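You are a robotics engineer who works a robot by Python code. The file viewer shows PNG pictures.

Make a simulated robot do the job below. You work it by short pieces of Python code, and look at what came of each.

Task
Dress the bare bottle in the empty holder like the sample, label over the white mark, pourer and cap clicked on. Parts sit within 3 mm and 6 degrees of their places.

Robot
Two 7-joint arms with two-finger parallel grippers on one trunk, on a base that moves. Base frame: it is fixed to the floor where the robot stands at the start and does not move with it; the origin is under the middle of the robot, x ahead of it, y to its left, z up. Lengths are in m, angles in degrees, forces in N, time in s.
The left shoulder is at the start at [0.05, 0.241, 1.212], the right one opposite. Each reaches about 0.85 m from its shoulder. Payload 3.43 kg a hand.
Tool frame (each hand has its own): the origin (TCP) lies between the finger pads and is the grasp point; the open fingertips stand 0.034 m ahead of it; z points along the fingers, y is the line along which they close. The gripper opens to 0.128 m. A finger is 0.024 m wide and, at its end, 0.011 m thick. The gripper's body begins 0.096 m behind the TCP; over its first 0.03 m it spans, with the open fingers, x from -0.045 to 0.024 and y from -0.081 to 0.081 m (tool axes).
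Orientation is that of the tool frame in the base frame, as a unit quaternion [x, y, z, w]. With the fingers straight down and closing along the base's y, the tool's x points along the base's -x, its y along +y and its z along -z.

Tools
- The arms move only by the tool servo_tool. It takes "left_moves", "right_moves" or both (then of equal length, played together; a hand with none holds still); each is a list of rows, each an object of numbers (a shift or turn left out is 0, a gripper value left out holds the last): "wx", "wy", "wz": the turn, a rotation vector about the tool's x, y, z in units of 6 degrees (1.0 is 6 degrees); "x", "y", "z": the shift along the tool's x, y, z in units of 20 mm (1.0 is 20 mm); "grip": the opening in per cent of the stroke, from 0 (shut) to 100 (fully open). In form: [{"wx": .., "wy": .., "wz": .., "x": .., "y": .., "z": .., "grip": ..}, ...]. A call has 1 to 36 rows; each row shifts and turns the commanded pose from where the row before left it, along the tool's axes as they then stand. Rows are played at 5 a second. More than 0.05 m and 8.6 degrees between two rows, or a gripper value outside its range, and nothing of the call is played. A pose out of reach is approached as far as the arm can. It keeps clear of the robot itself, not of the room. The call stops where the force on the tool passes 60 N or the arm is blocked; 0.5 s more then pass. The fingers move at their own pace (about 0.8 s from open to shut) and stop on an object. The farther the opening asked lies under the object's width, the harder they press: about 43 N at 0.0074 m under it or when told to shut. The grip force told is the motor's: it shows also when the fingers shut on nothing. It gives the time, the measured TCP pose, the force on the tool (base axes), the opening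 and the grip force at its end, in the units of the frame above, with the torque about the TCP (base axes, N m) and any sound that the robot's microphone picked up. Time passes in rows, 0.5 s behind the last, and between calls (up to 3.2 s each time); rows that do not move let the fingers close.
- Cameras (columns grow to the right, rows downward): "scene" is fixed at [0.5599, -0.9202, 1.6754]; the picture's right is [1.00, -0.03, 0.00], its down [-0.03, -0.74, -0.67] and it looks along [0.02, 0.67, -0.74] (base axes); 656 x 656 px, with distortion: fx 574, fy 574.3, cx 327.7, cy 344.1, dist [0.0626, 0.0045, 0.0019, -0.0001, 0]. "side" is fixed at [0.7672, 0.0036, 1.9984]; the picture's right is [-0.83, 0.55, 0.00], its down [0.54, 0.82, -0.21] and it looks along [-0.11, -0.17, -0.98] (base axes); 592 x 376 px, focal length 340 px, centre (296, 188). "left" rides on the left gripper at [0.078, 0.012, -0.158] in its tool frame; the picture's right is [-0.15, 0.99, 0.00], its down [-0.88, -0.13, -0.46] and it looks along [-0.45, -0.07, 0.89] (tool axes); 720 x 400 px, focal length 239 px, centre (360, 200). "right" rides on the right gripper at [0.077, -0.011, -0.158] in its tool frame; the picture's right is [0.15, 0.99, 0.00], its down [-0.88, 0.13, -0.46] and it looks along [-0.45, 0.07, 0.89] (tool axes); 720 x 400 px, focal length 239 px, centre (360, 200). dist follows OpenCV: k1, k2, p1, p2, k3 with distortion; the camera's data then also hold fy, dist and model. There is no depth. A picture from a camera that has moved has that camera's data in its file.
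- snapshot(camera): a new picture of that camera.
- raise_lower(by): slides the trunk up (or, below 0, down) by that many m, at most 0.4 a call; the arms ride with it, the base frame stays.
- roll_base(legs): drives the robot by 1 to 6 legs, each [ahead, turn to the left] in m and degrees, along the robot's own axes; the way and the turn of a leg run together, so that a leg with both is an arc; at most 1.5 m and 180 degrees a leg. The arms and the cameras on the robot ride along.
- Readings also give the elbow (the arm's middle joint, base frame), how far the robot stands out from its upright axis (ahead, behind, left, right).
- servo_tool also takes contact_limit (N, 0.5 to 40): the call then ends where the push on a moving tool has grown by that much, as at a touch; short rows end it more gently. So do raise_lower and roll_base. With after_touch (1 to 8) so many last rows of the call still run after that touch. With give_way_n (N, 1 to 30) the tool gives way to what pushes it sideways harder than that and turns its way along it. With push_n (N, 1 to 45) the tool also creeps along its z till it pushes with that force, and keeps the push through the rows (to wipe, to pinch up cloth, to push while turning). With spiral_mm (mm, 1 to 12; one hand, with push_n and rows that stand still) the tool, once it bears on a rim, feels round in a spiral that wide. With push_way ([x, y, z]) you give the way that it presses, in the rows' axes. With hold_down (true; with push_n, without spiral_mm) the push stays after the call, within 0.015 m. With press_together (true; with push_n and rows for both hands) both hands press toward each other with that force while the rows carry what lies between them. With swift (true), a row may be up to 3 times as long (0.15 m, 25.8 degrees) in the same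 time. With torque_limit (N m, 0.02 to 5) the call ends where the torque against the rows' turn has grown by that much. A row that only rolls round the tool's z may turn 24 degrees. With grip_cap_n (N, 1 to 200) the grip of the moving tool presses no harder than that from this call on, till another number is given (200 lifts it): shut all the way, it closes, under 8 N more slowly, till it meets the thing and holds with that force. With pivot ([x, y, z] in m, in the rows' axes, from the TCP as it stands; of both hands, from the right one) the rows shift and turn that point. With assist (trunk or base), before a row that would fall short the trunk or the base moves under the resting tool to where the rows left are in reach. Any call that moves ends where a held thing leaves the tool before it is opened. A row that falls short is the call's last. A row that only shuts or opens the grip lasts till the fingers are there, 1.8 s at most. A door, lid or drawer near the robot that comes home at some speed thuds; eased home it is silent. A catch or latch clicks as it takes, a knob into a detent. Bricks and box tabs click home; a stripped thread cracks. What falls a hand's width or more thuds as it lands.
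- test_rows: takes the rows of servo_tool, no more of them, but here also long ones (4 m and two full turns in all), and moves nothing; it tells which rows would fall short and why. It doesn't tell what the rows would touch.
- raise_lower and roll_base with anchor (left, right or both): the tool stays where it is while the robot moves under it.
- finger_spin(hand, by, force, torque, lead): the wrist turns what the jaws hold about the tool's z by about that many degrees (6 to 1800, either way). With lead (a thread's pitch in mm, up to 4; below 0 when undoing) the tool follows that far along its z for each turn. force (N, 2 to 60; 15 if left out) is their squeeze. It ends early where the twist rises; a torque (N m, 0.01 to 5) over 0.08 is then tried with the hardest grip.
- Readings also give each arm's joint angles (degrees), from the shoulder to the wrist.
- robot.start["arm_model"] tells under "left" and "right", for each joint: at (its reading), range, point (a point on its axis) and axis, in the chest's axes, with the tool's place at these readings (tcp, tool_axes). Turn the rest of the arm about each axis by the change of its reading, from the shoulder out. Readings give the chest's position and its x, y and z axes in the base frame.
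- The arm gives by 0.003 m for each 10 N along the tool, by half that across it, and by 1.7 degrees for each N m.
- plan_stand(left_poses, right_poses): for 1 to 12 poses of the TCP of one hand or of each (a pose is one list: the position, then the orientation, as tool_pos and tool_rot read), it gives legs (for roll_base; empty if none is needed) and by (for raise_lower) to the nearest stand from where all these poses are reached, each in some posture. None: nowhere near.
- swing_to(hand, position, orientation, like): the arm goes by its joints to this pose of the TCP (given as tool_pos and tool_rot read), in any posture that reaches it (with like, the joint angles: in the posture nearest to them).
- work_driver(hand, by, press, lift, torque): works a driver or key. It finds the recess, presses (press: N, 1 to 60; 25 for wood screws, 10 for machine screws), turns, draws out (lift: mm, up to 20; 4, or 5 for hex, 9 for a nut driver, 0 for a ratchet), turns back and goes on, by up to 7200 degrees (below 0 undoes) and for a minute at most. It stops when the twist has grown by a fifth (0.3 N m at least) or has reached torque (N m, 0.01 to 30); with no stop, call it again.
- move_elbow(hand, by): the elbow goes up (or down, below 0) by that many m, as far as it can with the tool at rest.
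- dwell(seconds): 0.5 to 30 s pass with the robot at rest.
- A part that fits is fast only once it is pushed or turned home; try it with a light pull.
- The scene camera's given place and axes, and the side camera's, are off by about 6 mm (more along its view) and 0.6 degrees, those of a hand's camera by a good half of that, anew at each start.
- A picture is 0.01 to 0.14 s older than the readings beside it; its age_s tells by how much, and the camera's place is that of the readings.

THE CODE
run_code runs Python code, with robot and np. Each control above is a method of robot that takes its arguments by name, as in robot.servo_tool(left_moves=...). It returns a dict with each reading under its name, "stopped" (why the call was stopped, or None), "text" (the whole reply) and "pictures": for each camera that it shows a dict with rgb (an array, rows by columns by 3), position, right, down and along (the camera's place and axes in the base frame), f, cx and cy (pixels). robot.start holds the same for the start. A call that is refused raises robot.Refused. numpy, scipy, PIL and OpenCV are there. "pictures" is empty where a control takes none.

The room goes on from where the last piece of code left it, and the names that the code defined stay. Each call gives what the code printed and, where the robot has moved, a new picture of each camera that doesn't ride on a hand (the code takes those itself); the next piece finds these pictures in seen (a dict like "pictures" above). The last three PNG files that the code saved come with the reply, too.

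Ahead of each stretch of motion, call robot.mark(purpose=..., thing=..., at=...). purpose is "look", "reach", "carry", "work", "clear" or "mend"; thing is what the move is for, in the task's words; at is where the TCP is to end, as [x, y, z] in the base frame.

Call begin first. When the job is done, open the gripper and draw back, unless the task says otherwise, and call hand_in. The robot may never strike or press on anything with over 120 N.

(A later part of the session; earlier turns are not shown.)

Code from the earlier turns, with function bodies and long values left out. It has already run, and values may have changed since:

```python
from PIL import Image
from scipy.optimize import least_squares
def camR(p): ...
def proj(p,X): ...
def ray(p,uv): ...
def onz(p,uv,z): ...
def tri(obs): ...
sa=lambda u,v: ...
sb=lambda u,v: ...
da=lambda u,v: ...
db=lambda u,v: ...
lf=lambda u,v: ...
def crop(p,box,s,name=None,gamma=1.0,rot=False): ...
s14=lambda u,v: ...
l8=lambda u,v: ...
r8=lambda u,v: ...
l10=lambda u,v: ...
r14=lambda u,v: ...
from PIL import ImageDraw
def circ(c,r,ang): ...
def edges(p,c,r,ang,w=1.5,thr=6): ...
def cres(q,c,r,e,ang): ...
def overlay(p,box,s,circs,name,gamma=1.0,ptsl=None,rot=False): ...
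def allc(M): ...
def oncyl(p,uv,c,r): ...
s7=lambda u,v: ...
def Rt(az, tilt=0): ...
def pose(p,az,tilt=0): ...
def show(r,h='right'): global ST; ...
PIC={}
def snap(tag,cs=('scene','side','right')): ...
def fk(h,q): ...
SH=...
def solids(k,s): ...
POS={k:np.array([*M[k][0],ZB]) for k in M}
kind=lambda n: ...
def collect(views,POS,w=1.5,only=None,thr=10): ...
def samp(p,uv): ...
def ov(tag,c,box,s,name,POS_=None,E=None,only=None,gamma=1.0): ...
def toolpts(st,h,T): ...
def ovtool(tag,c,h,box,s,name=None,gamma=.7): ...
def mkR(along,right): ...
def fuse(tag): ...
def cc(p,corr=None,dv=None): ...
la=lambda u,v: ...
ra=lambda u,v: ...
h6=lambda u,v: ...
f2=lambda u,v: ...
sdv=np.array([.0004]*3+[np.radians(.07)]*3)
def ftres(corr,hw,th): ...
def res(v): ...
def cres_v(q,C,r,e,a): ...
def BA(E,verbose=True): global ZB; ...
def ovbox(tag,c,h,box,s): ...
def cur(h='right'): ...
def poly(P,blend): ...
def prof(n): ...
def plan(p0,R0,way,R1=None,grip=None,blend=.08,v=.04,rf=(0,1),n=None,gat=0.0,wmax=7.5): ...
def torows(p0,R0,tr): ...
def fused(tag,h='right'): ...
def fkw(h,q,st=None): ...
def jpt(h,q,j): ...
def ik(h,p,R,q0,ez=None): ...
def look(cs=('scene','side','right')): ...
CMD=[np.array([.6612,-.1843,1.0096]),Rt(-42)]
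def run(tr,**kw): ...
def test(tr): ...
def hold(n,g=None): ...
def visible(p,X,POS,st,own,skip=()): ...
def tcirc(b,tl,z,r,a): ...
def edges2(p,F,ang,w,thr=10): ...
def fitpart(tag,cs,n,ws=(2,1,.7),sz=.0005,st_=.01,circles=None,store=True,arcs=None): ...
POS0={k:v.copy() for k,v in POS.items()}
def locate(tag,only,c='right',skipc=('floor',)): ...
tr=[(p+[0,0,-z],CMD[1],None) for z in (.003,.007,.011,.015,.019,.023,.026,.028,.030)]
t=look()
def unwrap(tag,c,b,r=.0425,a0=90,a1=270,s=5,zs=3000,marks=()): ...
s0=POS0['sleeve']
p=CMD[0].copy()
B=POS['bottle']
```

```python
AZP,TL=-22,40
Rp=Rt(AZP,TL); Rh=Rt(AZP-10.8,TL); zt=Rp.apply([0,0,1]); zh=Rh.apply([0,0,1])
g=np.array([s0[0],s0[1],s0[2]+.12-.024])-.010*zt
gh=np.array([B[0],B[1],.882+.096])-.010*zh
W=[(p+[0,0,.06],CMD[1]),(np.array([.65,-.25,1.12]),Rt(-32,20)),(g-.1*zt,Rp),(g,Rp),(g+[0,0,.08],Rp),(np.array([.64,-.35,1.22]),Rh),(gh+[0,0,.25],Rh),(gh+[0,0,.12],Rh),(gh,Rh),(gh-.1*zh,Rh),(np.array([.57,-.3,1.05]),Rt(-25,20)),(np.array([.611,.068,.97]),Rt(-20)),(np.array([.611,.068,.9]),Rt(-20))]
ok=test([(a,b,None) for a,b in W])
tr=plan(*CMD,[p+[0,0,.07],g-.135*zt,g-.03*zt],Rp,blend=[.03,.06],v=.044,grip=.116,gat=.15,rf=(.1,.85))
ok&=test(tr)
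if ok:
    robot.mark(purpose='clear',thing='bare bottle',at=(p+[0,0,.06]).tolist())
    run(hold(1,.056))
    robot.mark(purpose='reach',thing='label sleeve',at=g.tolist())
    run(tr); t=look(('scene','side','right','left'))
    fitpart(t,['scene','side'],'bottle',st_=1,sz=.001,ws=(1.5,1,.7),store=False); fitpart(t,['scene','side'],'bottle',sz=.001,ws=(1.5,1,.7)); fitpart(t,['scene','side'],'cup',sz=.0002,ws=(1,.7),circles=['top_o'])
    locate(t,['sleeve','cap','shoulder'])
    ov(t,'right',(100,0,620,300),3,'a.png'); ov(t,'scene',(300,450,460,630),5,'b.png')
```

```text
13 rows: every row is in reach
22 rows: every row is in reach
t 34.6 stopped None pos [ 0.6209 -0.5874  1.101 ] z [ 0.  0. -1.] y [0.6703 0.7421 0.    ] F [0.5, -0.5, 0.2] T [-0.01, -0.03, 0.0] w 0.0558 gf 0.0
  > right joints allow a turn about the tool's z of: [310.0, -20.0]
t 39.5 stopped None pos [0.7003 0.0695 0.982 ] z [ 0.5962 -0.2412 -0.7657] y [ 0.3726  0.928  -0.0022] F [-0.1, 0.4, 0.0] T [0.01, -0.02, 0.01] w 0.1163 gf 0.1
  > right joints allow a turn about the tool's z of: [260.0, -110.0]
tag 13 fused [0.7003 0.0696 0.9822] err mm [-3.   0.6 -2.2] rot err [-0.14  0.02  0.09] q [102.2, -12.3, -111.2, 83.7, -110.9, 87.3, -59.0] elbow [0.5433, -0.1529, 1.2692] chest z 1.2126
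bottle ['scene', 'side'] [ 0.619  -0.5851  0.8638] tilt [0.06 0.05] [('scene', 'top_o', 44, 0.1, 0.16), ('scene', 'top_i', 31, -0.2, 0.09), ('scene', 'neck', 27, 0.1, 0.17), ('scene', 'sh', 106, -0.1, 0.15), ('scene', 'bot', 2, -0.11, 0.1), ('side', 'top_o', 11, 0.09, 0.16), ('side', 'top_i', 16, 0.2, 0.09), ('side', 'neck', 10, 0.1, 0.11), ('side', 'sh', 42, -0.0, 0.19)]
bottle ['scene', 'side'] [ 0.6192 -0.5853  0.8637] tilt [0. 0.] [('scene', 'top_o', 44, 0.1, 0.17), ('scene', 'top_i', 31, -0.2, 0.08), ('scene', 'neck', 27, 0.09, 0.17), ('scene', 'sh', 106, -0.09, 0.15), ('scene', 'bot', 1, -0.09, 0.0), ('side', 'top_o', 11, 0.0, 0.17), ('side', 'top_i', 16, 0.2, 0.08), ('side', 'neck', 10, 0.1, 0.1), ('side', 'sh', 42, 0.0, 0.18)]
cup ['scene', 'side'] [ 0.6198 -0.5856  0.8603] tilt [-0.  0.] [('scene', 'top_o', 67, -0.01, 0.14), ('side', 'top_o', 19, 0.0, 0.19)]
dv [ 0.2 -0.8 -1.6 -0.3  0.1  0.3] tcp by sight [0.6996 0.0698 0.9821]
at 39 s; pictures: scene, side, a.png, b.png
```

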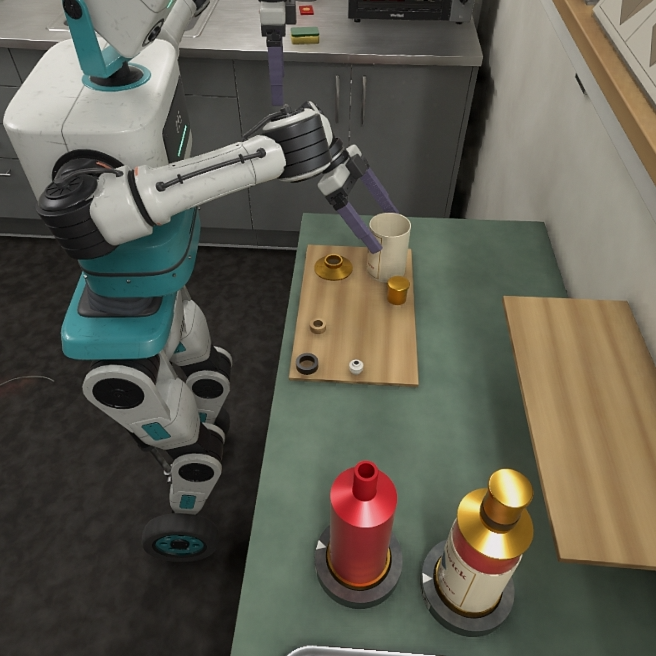

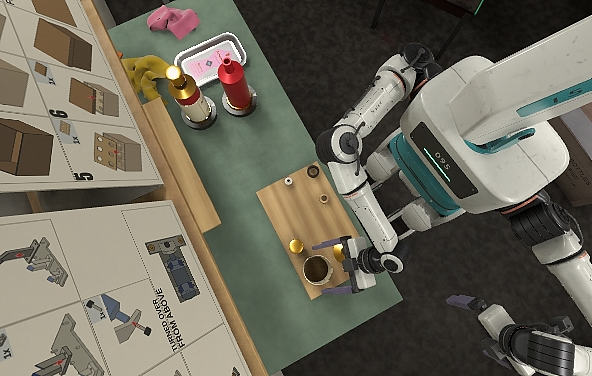

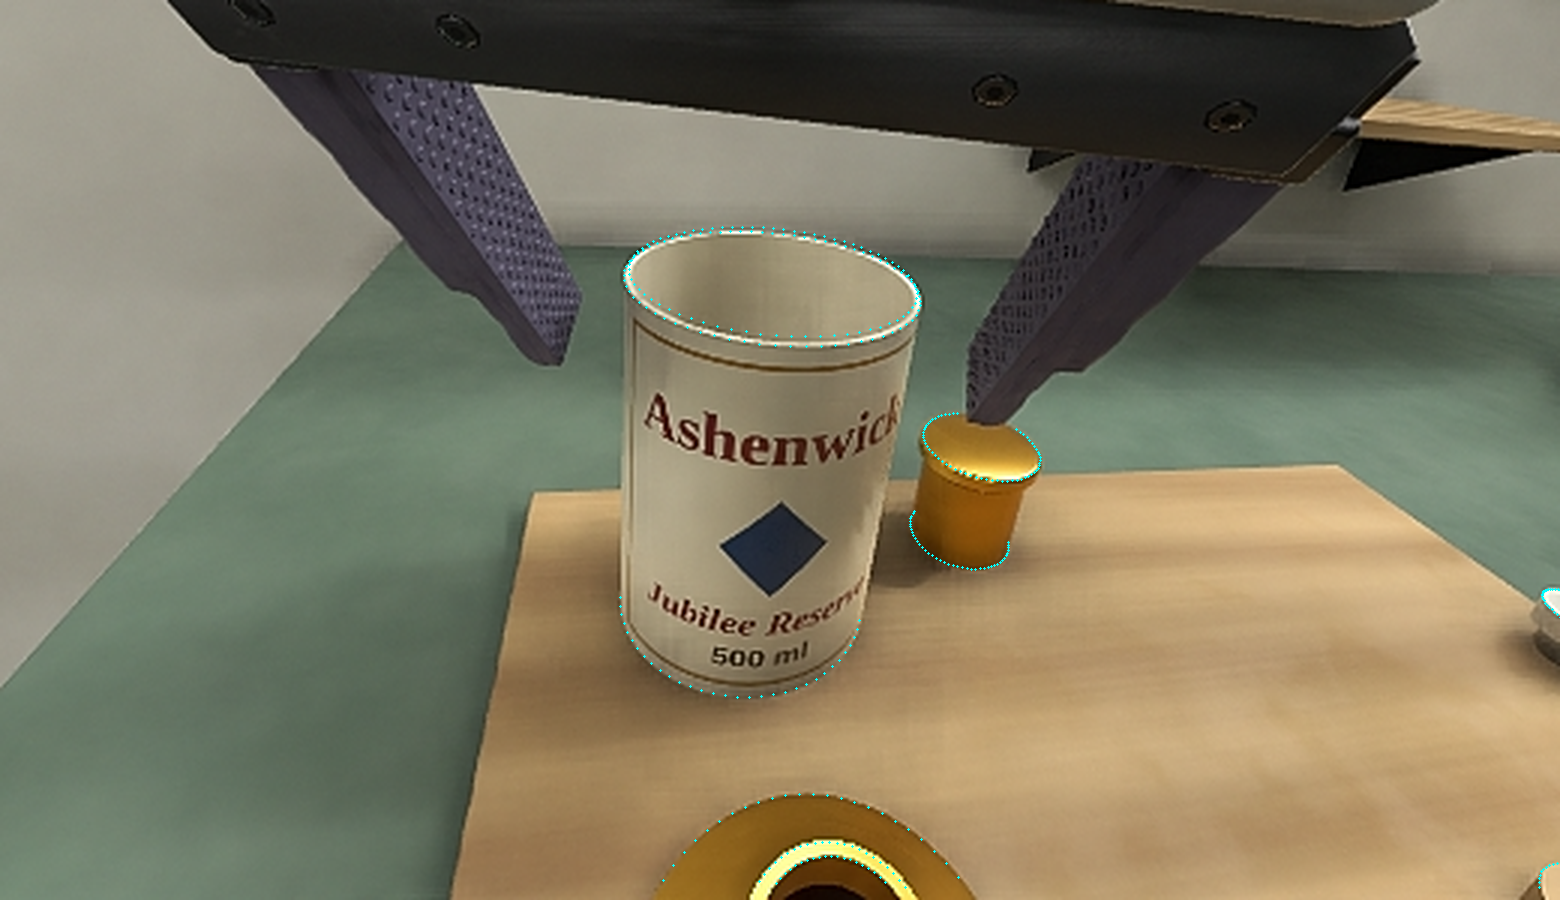

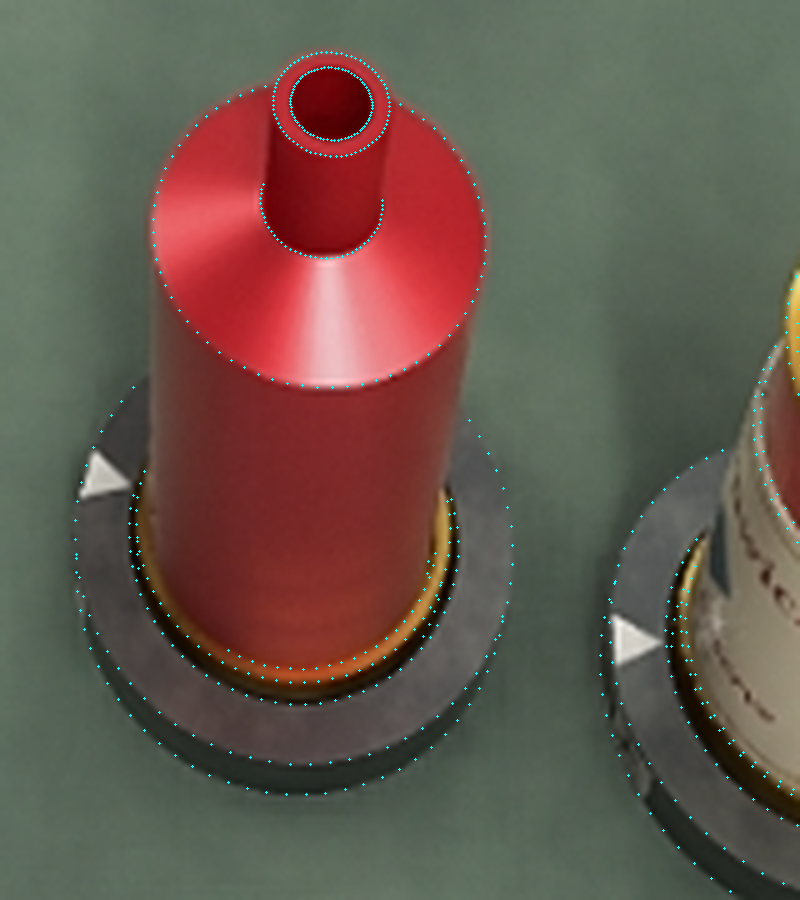

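```python
SH['sleeve']['top_i']=[.1203,.0408]; SH['sleeve']['top_o']=[.1200,.0428]
CMD[0]=np.array([.7003,.0696,.9825])
tr=plan(*CMD,[g],v=.012,grip=.1)
run(tr)
run(hold(1,0.0),grip_cap_n=12); t=look()
locate(t,['cap','shoulder'])
x,E=fitpart(t,['right','scene','side'],'sleeve',st_=1,sz=.001,ws=(1.5,1,.7))
ov(t,'right',(200,0,520,260),4,'a.png',E=E)
Image.fromarray(unwrap(t,'right',POS['sleeve'],marks=[173])).save('b.png')
```

```text
t 40.7 stopped None pos [0.7225 0.062  0.9627] z [ 0.5962 -0.2412 -0.7657] y [ 0.3726  0.928  -0.0022] F [1.0, -0.3, -0.1] T [0.03, -0.02, 0.01] w 0.1003 gf 0.1
  > right joints allow a turn about the tool's z of: [260.0, -110.0]
t 42.2 stopped None pos [0.7225 0.0619 0.9627] z [ 0.5962 -0.2412 -0.7657] y [ 0.3726  0.928  -0.0022] F [-0.7, -0.1, 0.5] T [-0.02, 0.03, 0.02] w 0.0842 gf 9.0
  > right joints allow a turn about the tool's z of: [260.0, -110.0]
tag 14 fused [0.7223 0.0625 0.9629] err mm [1.2 0.8 1.5] rot err [-0.13 -0.04  0.09] q [99.8, -11.7, -113.7, 80.3, -112.9, 84.0, -60.9] elbow [0.5512, -0.1574, 1.2554] chest z 1.2126
dv [-0.1 -1.  -0.6 -0.8  0.  -0.1] tcp by sight [0.7219 0.0626 0.9625]
sleeve ['right', 'scene', 'side'] [0.7278 0.06   0.8581] tilt [ 0.06 -0.42] [('right', 'top_o', 82, 0.07, 0.21), ('right', 'top_i', 83, -0.29, 0.4), ('right', 'bot', 49, -0.03, 0.15), ('scene', 'top_o', 42, 0.22, 0.29), ('scene', 'top_i', 52, -0.09, 0.26), ('scene', 'bot', 20, 0.15, 0.26), ('side', 'top_o', 24, 0.31, 0.28), ('side', 'top_i', 42, 0.01, 0.29), ('side', 'bot', 12, 0.1, 0.1)]
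at 42 s; pictures: scene, side, a.png, b.png
```

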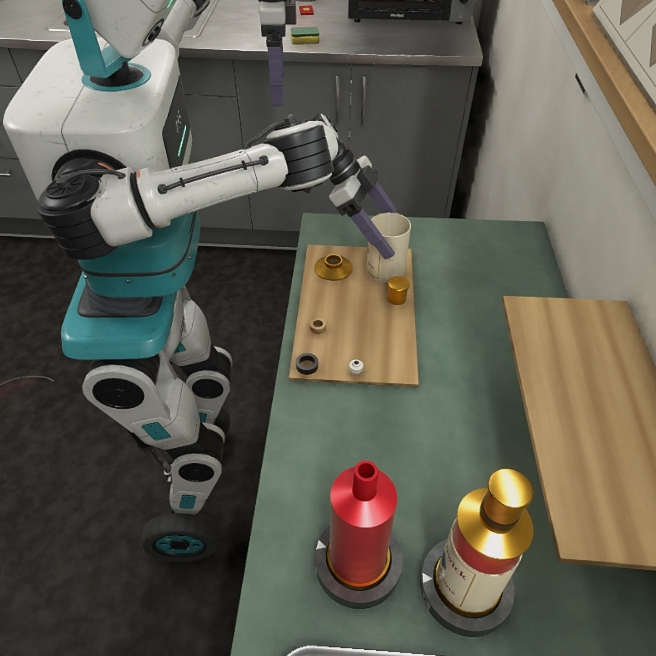

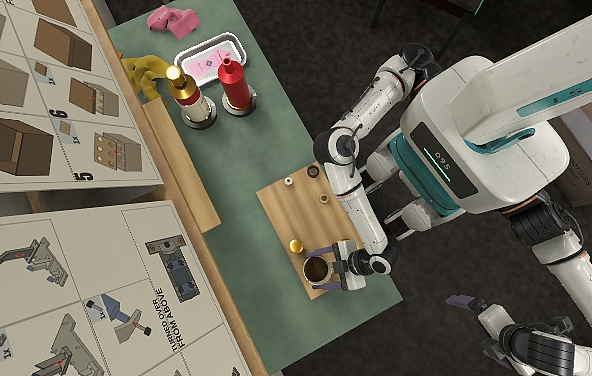

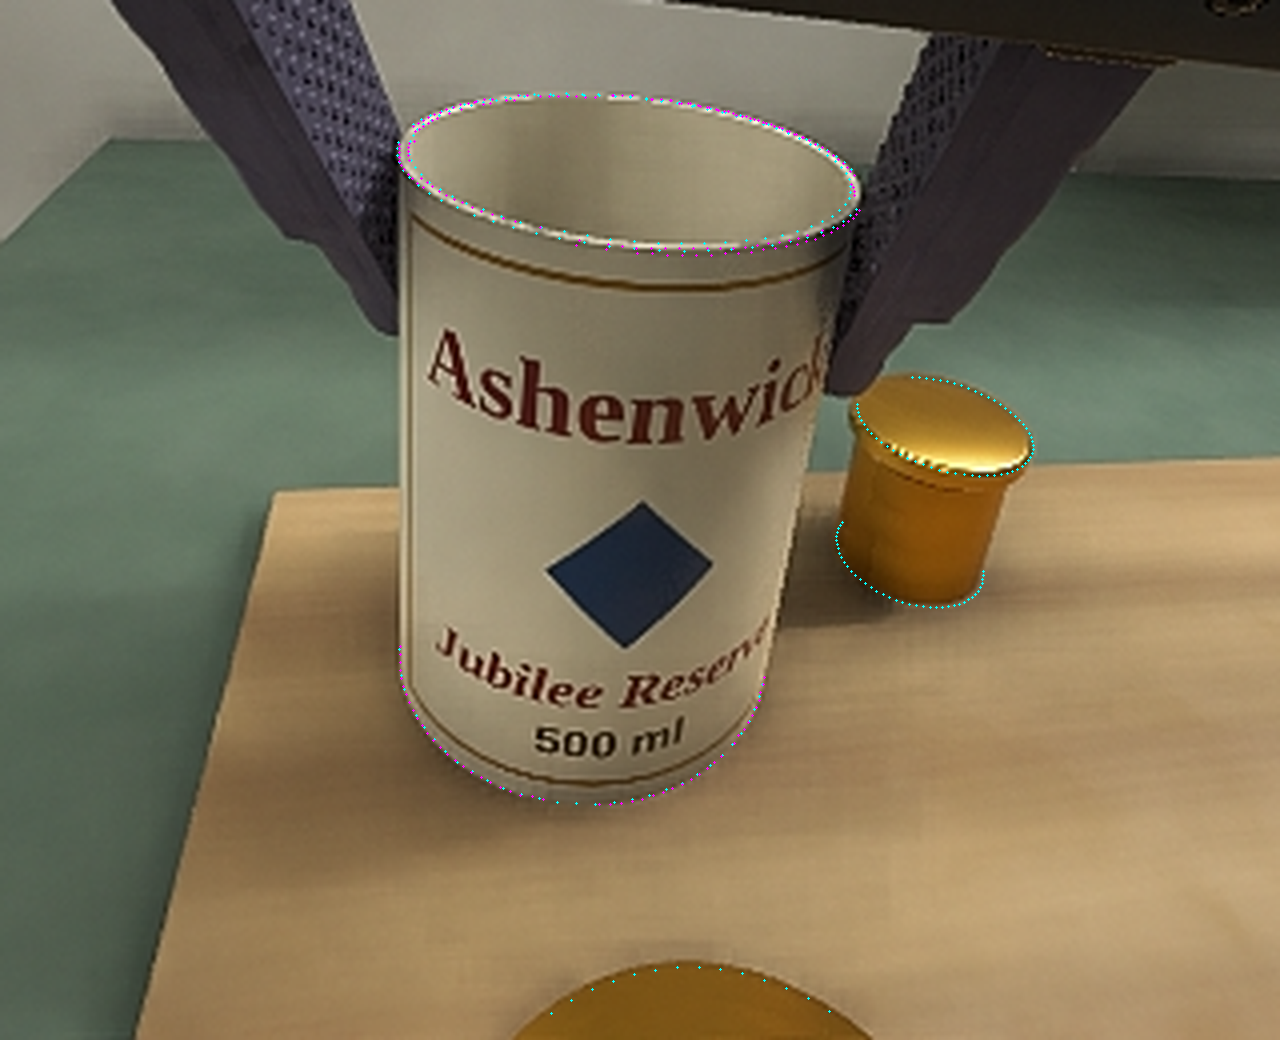

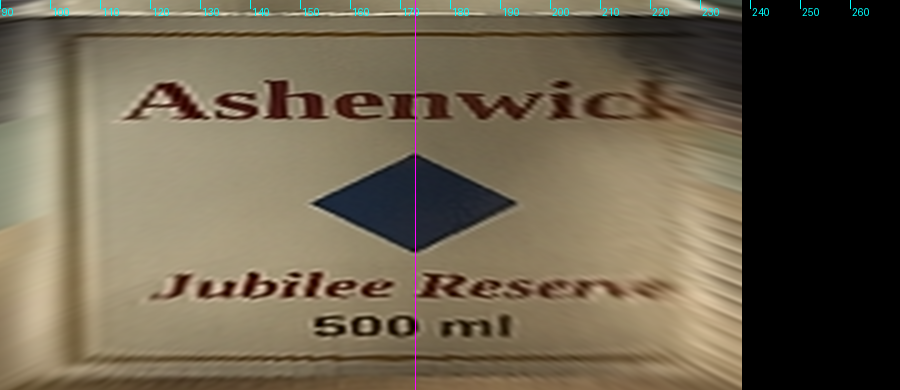

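```python
pt,Rm=fused(t); pt=np.array([.722,.0626,.9626]); CMD[0]=np.array([.7216,.0622,.962])
inh=Rm.inv().apply(np.array([.7274,.060,.8577])-pt); B=POS['bottle']
tgt=np.array([B[0],B[1],1.058])-Rh.apply(inh); p=CMD[0].copy()
robot.mark(purpose='carry',thing='label sleeve',at=(np.array([B[0],B[1],.882])-Rh.apply(inh)).tolist())
tr=plan(*CMD,[p+[0,0,.10],[tgt[0]+.03,tgt[1]+.22,1.245],[tgt[0],tgt[1],1.245],tgt],Rh,blend=[.06,.1,.04],v=.04,rf=(.12,.8))
if test(tr):
    run(tr); t=look()
    pt,Rm=fused(t); POS['sleeve']=pt+Rm.apply(inh); print(POS['sleeve'],B)
    ov(t,'right',(200,0,520,260),4,'a.png'); ov(t,'scene',(300,380,460,630),5,'b.png')
```

```text
25 rows: every row is in reach
t 47.7 stopped None pos [ 0.6149 -0.5857  1.1606] z [ 0.5395 -0.346  -0.7676] y [ 0.5393  0.8421 -0.0005] F [-0.1, 0.0, -0.6] T [0.05, -0.02, -0.02] w 0.0842 gf 9.7
  > right joints allow a turn about the tool's z of: [310.0, -30.0]
tag 15 fused [ 0.615  -0.585   1.1605] err mm [ 0.7 -3.  -2.4] rot err [0.08 0.06 0.21] q [136.5, 99.6, -105.4, 111.6, -113.1, 91.3, -140.9] elbow [0.234, -0.5524, 1.1844] chest z 1.2121
[ 0.6197 -0.5882  1.0556] [ 0.6192 -0.5853  0.8637]
at 48 s; pictures: scene, side, a.png, b.png
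```

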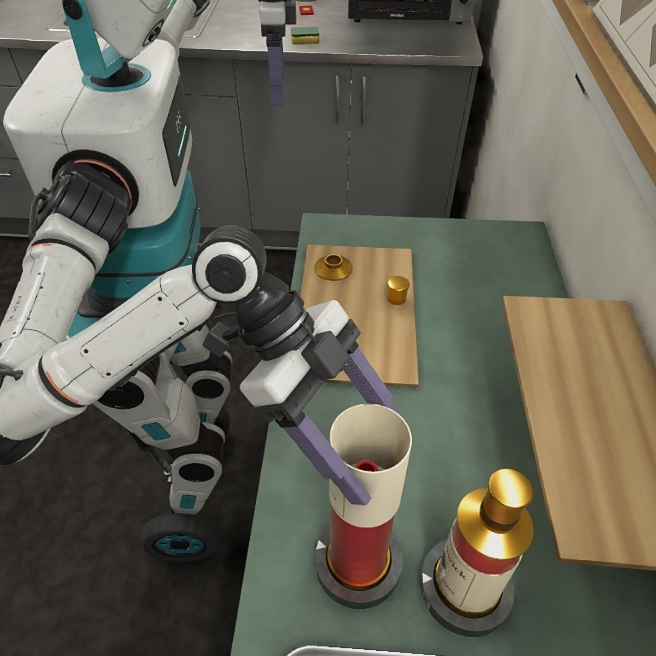

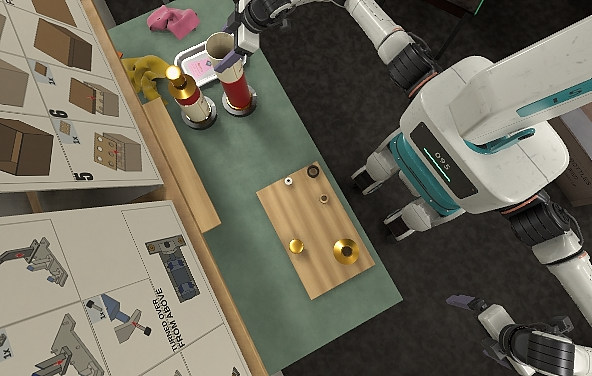

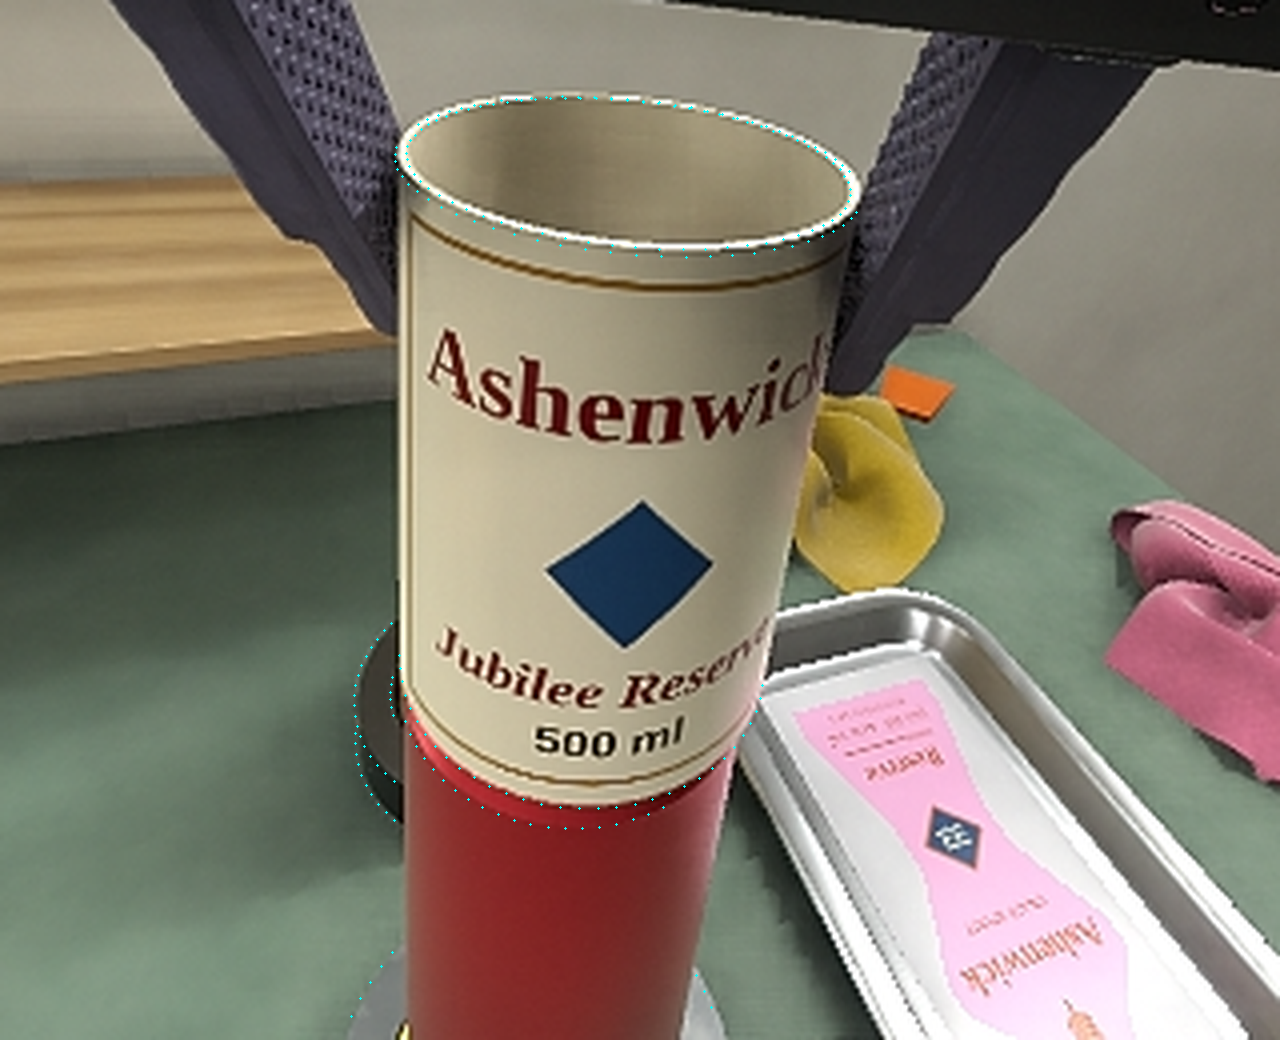

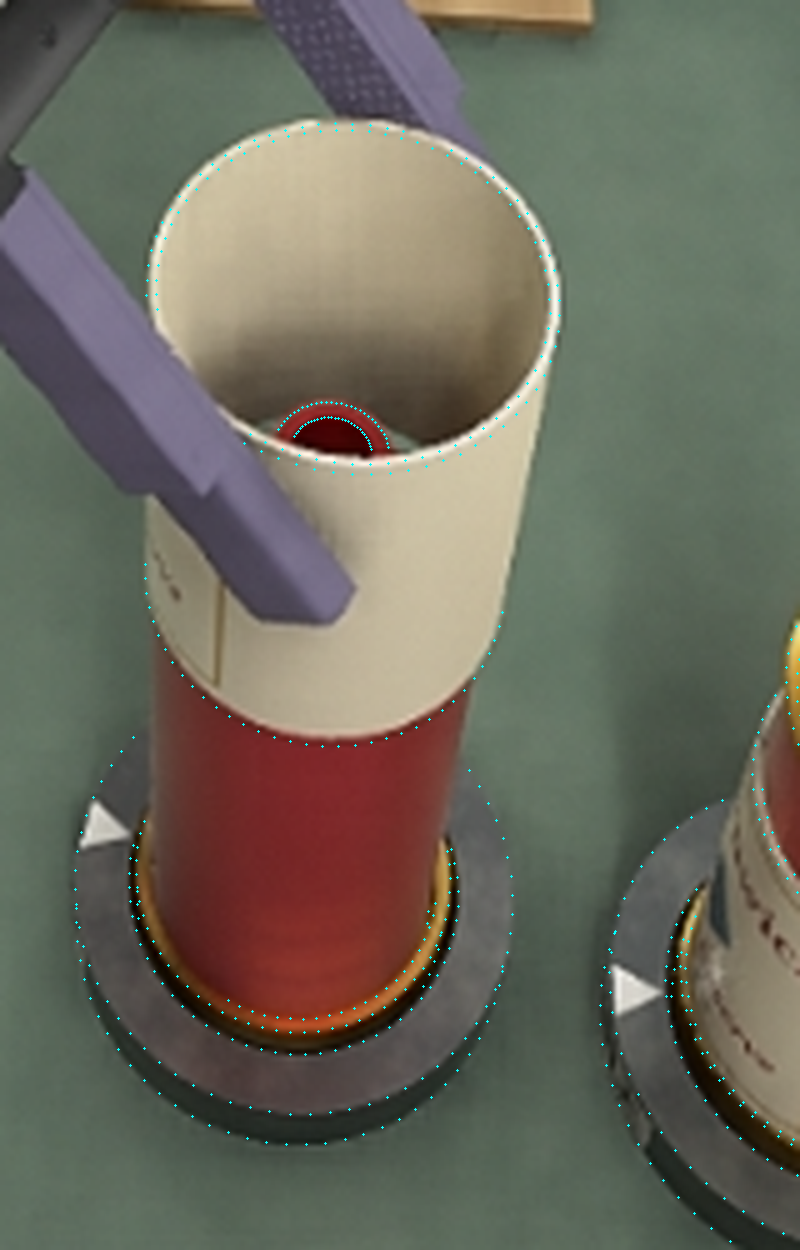

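```python
def sil(tag,c,xy,r,z0,z1,w=.004,pr=True):
    p=PIC[tag][c]; q=cc(p); d=np.array(xy[:2])-q['position'][:2]; Dd=np.linalg.norm(d); az=np.arctan2(d[1],d[0]); al=np.arcsin(r/Dd); out=[]; ns=[]
    s=np.arange(-w,w,.00005)
    for sg in (1,-1):
        a=az+sg*(np.pi/2+al); n=np.array([np.cos(a),np.sin(a)]); Sg,Z=np.meshgrid(s,np.linspace(z0,z1,40))
        X=np.stack([xy[0]+(r+Sg)*n[0],xy[1]+(r+Sg)*n[1],Z],-1); V=samp(p,proj(q,X.reshape(-1,3))).reshape(*Z.shape,3).mean(0)
        gr=np.linalg.norm(V[8:]-V[:-8],axis=1); out.append(s[4:-4][gr.argmax()]); ns.append(n)
    nl=np.array([-np.sin(az),np.cos(az)]); off=(out[0]-out[1])/2/np.cos(al)
    if pr: print(c,'z',z0,z1,'left dir',nl.round(2),'off mm',round(off*1000,2),'dr',round((out[0]+out[1])/2*1000,2))
    return nl,off
def silxy(tag,cs,xy,r,z0,z1,w=.004):
    o=[sil(tag,c,xy,r,z0,z1,w) for c in cs]; d=np.linalg.lstsq(np.array([a for a,b in o]),np.array([b for a,b in o]),rcond=None)[0]
    print('  ->',np.array(xy[:2])+d); return np.array(xy[:2])+d
locate(t,['holder','s_holder','bottle','cup'])
a=silxy(t,['right','scene'],B,.04,1.0,1.035); silxy(t,['right','scene'],B,.04,.95,.98)
b=silxy(t,['right','scene'],POS['sleeve'],.0425,1.06,1.09); print('diff',(a-b)*1000)
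sil(t,'right',POS['sleeve'],.0425,1.10,1.125)
x,E=fitpart(t,['right','scene','side'],'sleeve',st_=1,sz=.001,ws=(1.5,1,.7),store=False)
x,E=fitpart(t,['right','scene','side'],'sleeve',sz=.001,ws=(1.5,1,.7),store=False,circles=['bot'])
```

```text
dv [ 1.1 -0.3 -0.5 -0.2 -1.4 -0.7] tcp by sight [ 0.6151 -0.5842  1.1604]
right z 1.0 1.035 left dir [0.46 0.89] off mm -0.05 dr 0.2
scene z 1.0 1.035 left dir [-0.99  0.17] off mm -2.09 dr -0.33
  -> [ 0.6211 -0.5864]
right z 0.95 0.98 left dir [0.46 0.89] off mm -0.1 dr -0.35
scene z 0.95 0.98 left dir [-0.99  0.17] off mm 0.33 dr -0.08
  -> [ 0.6188 -0.5853]
right z 1.06 1.09 left dir [0.47 0.88] off mm 0.83 dr 0.1
scene z 1.06 1.09 left dir [-0.99  0.17] off mm 0.15 dr -0.1
  -> [ 0.6197 -0.5872]
diff [1.3546 0.8489]
right z 1.1 1.125 left dir [0.47 0.88] off mm 0.65 dr 0.07
sleeve ['right', 'scene', 'side'] [ 0.62   -0.5868  1.0564] tilt [ 0.24 -0.08] [('right', 'top_o', 79, 0.26, 0.23), ('right', 'top_i', 85, -0.06, 0.33), ('right', 'bot', 53, 0.1, 0.25), ('scene', 'top_o', 76, 0.13, 0.2), ('scene', 'top_i', 71, 0.1, 0.18), ('scene', 'bot', 58, 0.16, 0.13), ('side', 'top_o', 15, -0.28, 0.08), ('side', 'top_i', 20, 0.17, 0.11), ('side', 'bot', 26, -0.08, 0.21)]
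sleeve ['right', 'scene', 'side'] [ 0.6199 -0.5869  1.0567] tilt [-0. -0.] [('right', 'bot', 51, -0.0, 0.16), ('scene', 'bot', 58, 0.09, 0.11), ('side', 'bot', 26, -0.1, 0.22)]
at 48 s; pictures: none, as the robot has not moved
```

```python
p=CMD[0]+[-.0007,.0012,0]
run([(p+[0,0,-.002],CMD[1],None),(p+[0,0,-.005],CMD[1],None)],contact_limit=3); t=look()
def meas_sleeve(t):
    pt,Rm=fused(t); POS['sleeve']=pt+Rm.apply(inh)+[0,.0006,.0008]
    locate(t,['holder','s_holder','cup']); z=POS['sleeve'][2]
    sil(t,'right',B,.04,z-.05,z-.02); b=silxy(t,['right','scene'],POS['sleeve'],.0425,z+.005,z+.035)
    x,E=fitpart(t,['right','scene','side'],'sleeve',st_=1,sz=.001,ws=(1.5,1,.7)); print('diff',(B[:2]-b)*1000,(B[:2]-x[:2])*1000)
meas_sleeve(t)
```

```text
t 48.4 stopped None pos [ 0.6154 -0.5833  1.1576] z [ 0.5402 -0.3443 -0.7679] y [0.5388 0.8424 0.0013] F [0.3, -0.5, -1.0] T [-0.03, 0.01, 0.01] w 0.0842 gf 9.1
  > right joints allow a turn about the tool's z of: [310.0, -30.0]
tag 16 fused [ 0.6159 -0.583   1.1575] err mm [ 2.2 -2.2 -0.4] rot err [0.19 0.11 0.22] q [136.1, 99.7, -105.6, 112.1, -113.3, 90.9, -140.5] elbow [0.2315, -0.549, 1.1841] chest z 1.2127
dv [ 0.3 -0.4 -0.3 -0.7 -0.4 -0.1] tcp by sight [ 0.6157 -0.5827  1.1573]
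right z 1.0033941788772578 1.0333941788772578 left dir [0.47 0.88] off mm 0.08 dr 0.02
right z 1.0583941788772577 1.0883941788772578 left dir [0.46 0.89] off mm -0.39 dr -0.03
scene z 1.0583941788772577 1.0883941788772578 left dir [-0.99  0.17] off mm 0.38 dr 0.17
  -> [ 0.62   -0.5855]
sleeve ['right', 'scene', 'side'] [ 0.6202 -0.5855  1.0532] tilt [0.29 0.12] [('right', 'top_o', 96, 0.27, 0.2), ('right', 'top_i', 92, -0.1, 0.35), ('right', 'bot', 52, 0.1, 0.2), ('scene', 'top_o', 97, 0.34, 0.14), ('scene', 'top_i', 67, 0.13, 0.19), ('scene', 'bot', 58, -0.01, 0.1), ('side', 'top_o', 18, -0.04, 0.15), ('side', 'top_i', 22, 0.34, 0.32), ('side', 'bot', 26, -0.12, 0.16)]
diff [-0.8738  0.2081] [-1.0228  0.1946]
at 48 s; pictures: scene, side
```

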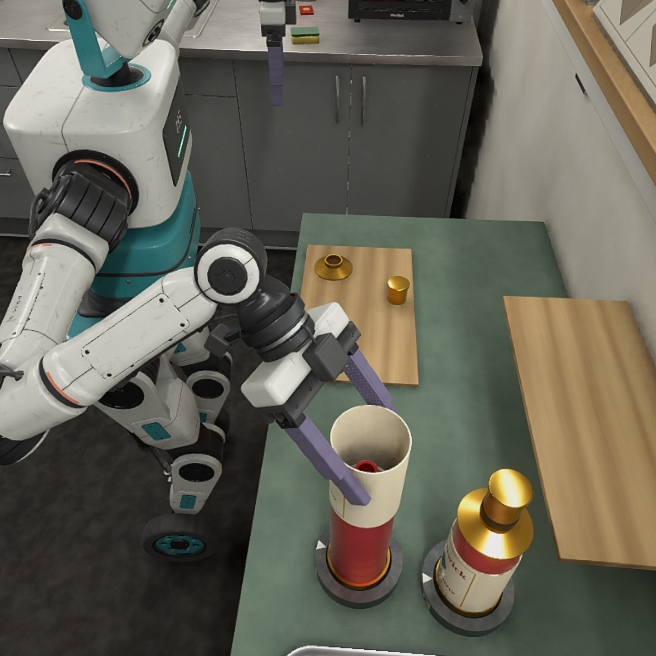

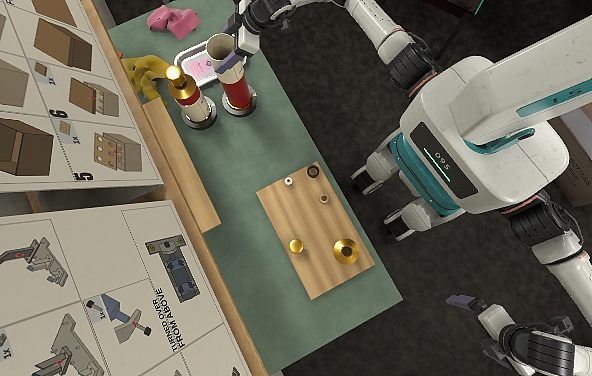

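```python
p=CMD[0]+[-.0008,0,0]
zs=[.001,.003,.006,.009,.013]+list(np.arange(.018,.081,.005))
r=run([(p+[0,0,-z],CMD[1],None) for z in zs],contact_limit=3); t=look()
meas_sleeve(t)
ov(t,'right',(200,0,520,260),3,'a.png')
```

```text
t 49.9 stopped stopped in row 5 (right hand): the force on the tool changed by as much as was asked; the commanded pose now lies on the row's line, as far along as the tool got pos [ 0.6157 -0.5822  1.1535] z [ 0.5402 -0.3443 -0.7679] y [0.5388 0.8424 0.0013] F [-0.3, -0.3, -0.6] T [-0.04, -0.04, -0.02] w 0.0842 gf 9.1
  > right joints allow a turn about the tool's z of: [310.0, -30.0]
  > stopped in row 5 (right hand): the force on the tool changed by as much as was asked; the commanded pose now lies on the row's line, as far along as the tool got
tag 17 fused [ 0.6155 -0.5817  1.1528] err mm [-0.2  0.5 -0.7] rot err [0.12 0.1  0.2 ] q [135.4, 100.3, -105.5, 112.7, -113.5, 90.4, -140.2] elbow [0.2309, -0.5468, 1.1822] chest z 1.2127
dv [ 0.2 -0.6 -0.4 -1.  -0.5  0.1] tcp by sight [ 0.6152 -0.5814  1.1524]
right z 0.9986764881395251 1.0286764881395252 left dir [0.47 0.88] off mm 0.54 dr 0.17
right z 1.053676488139525 1.083676488139525 left dir [0.46 0.89] off mm -0.46 dr -0.0
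scene z 1.053676488139525 1.083676488139525 left dir [-0.99  0.17] off mm 0.76 dr -0.05
  -> [ 0.6193 -0.5843]
sleeve ['right', 'scene', 'side'] [ 0.6191 -0.5845  1.0485] tilt [0.19 0.22] [('right', 'top_o', 90, 0.28, 0.24), ('right', 'top_i', 89, -0.08, 0.33), ('right', 'bot', 33, 0.23, 0.29), ('scene', 'top_o', 92, 0.31, 0.15), ('scene', 'top_i', 70, 0.13, 0.18), ('scene', 'bot', 59, 0.06, 0.11), ('side', 'top_o', 18, -0.23, 0.25), ('side', 'top_i', 21, 0.31, 0.13), ('side', 'bot', 26, -0.05, 0.18)]
diff [-0.1671 -1.0199] [ 0.0085 -0.8704]
at 50 s; pictures: scene, side, a.png
```

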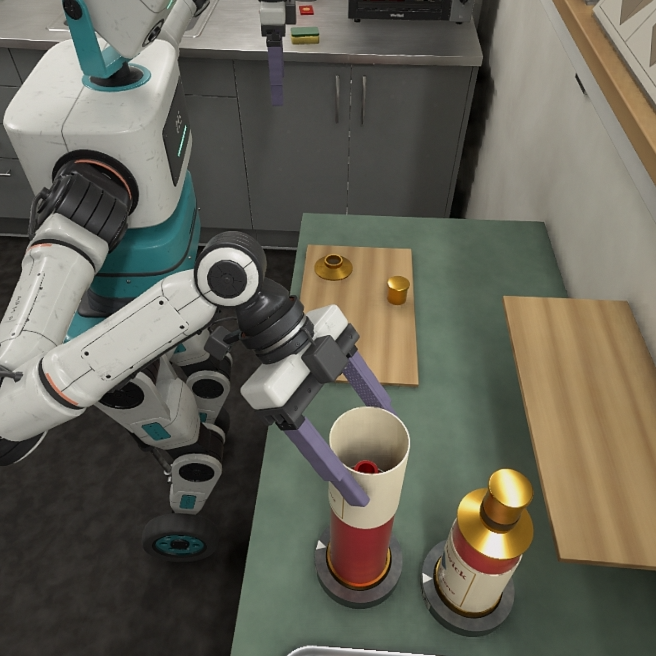

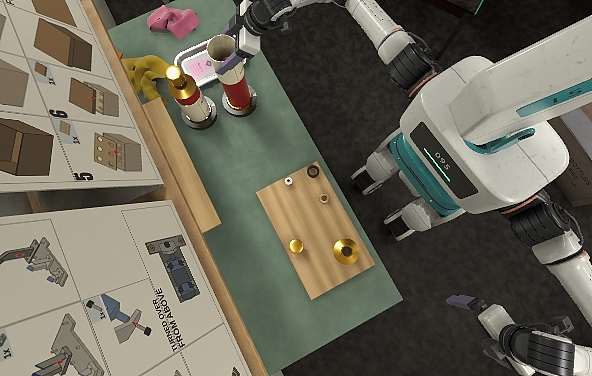

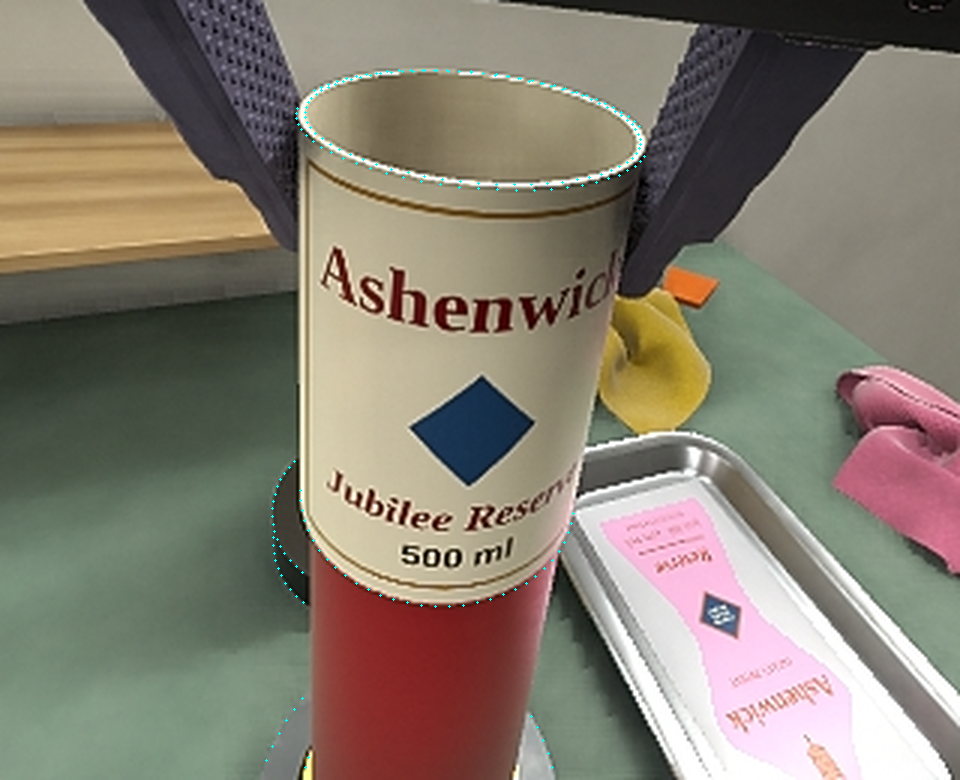

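```python
fitpart(t,['scene'],'bottle',sz=.0001,ws=(1,.7),store=False,circles=['top_o','top_i'])
CMD[0]=np.array([.6153,-.5816,1.1527]); p=CMD[0]+[0,-.0009,0]
zs=[0.0003,.0015,.003,.005,.008,.012]+list(np.arange(.017,.081,.005))
r=run([(p+[0,0,-z],CMD[1],None) for z in zs],contact_limit=4); t=look()
meas_sleeve(t)
ov(t,'right',(200,0,520,260),3,'a.png')
```

```text
bottle ['scene'] [ 0.6193 -0.5847  0.8638] tilt [0. 0.] [('scene', 'top_o', 20, -0.13, 0.27), ('scene', 'top_i', 15, 0.09, 0.12)]
t 54.0 stopped None pos [ 0.6147 -0.5816  1.0778] z [ 0.5402 -0.3443 -0.7679] y [0.5388 0.8424 0.0013] F [-0.3, -0.3, -0.4] T [0.0, -0.03, 0.0] w 0.0842 gf 9.1
  > right joints allow a turn about the tool's z of: [320.0, -30.0]
tag 18 fused [ 0.6151 -0.5813  1.077 ] err mm [-0.2  1.2  1.3] rot err [0.11 0.09 0.24] q [130.2, 106.3, -113.0, 116.8, -119.9, 79.6, -137.0] elbow [0.204, -0.5413, 1.1611] chest z 1.2127
dv [-0.4 -0.7 -0.6 -0.8  0.2  0.4] tcp by sight [ 0.6146 -0.5813  1.0767]
right z 0.9229200782444724 0.9529200782444724 left dir [0.47 0.88] off mm 0.26 dr -0.3
right z 0.9779200782444725 1.0079200782444724 left dir [0.46 0.89] off mm -0.93 dr 0.05
scene z 0.9779200782444725 1.0079200782444724 left dir [-0.99  0.17] off mm 0.58 dr 0.27
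  -> [ 0.619  -0.5845]
sleeve ['right', 'scene', 'side'] [ 0.6192 -0.5845  0.9725] tilt [0.24 0.18] [('right', 'top_o', 81, 0.17, 0.27), ('right', 'top_i', 71, -0.07, 0.36), ('right', 'bot', 54, 0.15, 0.22), ('scene', 'top_o', 99, 0.29, 0.16), ('scene', 'top_i', 80, 0.14, 0.28), ('scene', 'bot', 58, -0.08, 0.15), ('side', 'top_o', 8, -0.04, 0.25), ('side', 'top_i', 27, 0.37, 0.13), ('side', 'bot', 23, 0.08, 0.22)]
diff [ 0.1138 -0.8636] [-0.0098 -0.8385]
at 54 s; pictures: scene, side, a.png
```

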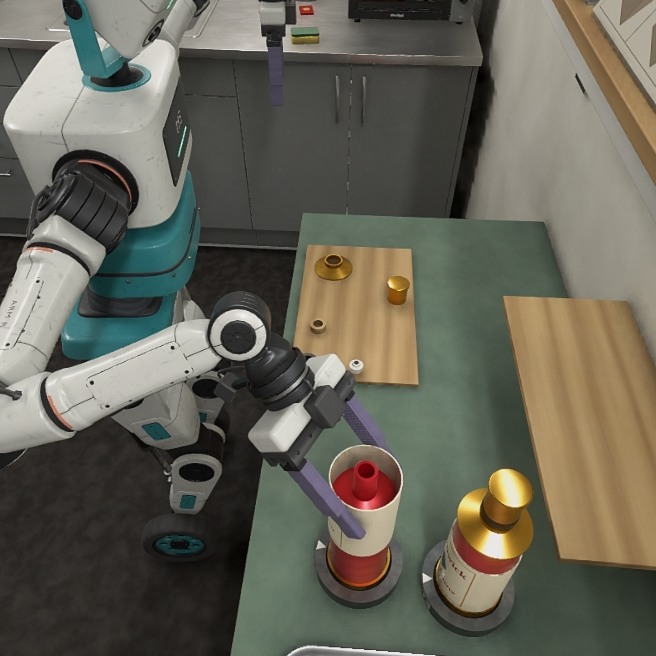

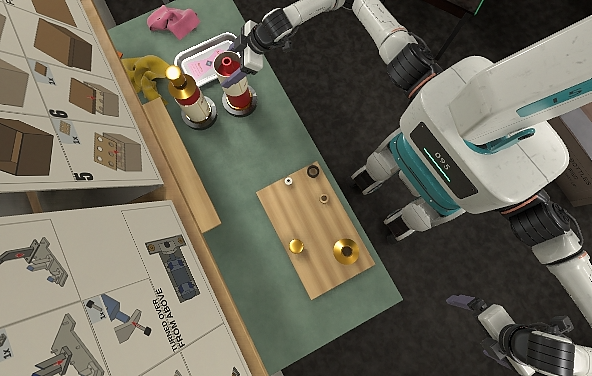

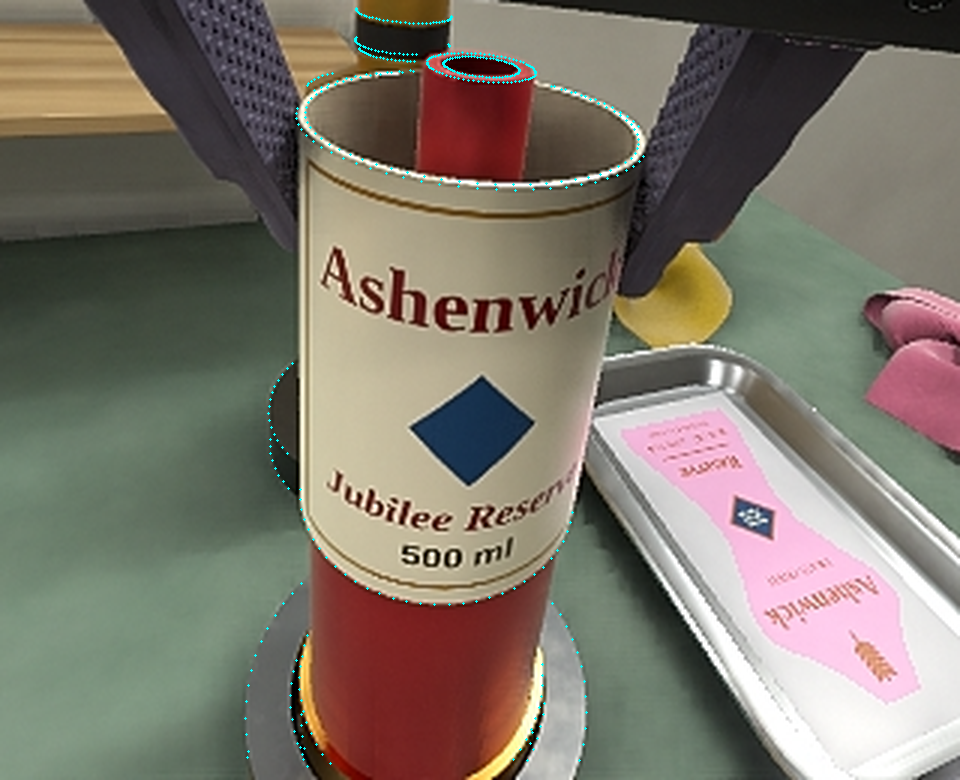

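```python
def labelang(t,c='right'):
    a=unwrap(t,c,POS['sleeve'],a0=130,a1=200).astype(int); m=(a[...,2]>a[...,0]+10); m[:130]=0; m[270:]=0
    return 130+np.nonzero(m)[1].mean()/5
la_=labelang(t); print('label',la_)
if abs(la_-162.2)<1.5:
    p=CMD[0].copy(); zs=[.002]+list(np.arange(.006,.087,.005))+[.089,.0915,.0935,.095]
    tr=[(p+[0,-.0008*min(1,z/.08),-z],CMD[1],None) for z in zs]
    if test(tr):
        r=run(tr,contact_limit=4); t=look()
        pt,Rm=fused(t); POS['sleeve']=pt+Rm.apply(inh); locate(t,['holder','s_holder','cup'])
        fitpart(t,['right','scene','side'],'sleeve',st_=1,sz=.001,ws=(1.5,1,.7)); print('label',labelang(t))
        ov(t,'right',(200,0,520,290),4,'a.png'); ov(t,'scene',(270,420,540,640),5,'b.png')
```

```text
label 161.93596188931684
22 rows: every row is in reach
t 59.0 stopped stopped in row 22 (right hand): the force on the tool changed by as much as was asked; the commanded pose now lies on the row's line, as far along as the tool got pos [ 0.6146 -0.5832  0.9876] z [ 0.5435 -0.3444 -0.7655] y [0.5369 0.8436 0.0017] F [-0.5, 0.3, 1.2] T [-0.07, -0.02, -0.01] w 0.0842 gf 9.1
  > right joints allow a turn about the tool's z of: [320.0, -40.0]
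  > stopped in row 22 (right hand): the force on the tool changed by as much as was asked; the commanded pose now lies on the row's line, as far along as the tool got
tag 19 fused [ 0.6145 -0.5818  0.9875] err mm [-0.1  1.4 -0.1] rot err [ 0.09 -0.02  0.32] q [123.8, 109.2, -124.3, 116.9, -129.5, 64.8, -130.6] elbow [0.1875, -0.5377, 1.1575] chest z 1.2132
dv [-0.5 -1.4 -0.8 -1.3  0.2  0.4] tcp by sight [ 0.6138 -0.5818  0.9869]
sleeve ['right', 'scene', 'side'] [ 0.618  -0.5852  0.8831] tilt [0.05 0.25] [('right', 'top_o', 43, 0.21, 0.22), ('right', 'top_i', 28, -0.37, 0.27), ('right', 'bot', 44, -0.07, 0.32), ('scene', 'top_o', 37, 0.16, 0.15), ('scene', 'top_i', 23, -0.15, 0.17), ('scene', 'bot', 52, -0.02, 0.16), ('side', 'top_o', 4, 0.23, 0.38), ('side', 'bot', 17, -0.1, 0.24)]
label 161.39090332134546
at 59 s; pictures: scene, side, a.png, b.png
```

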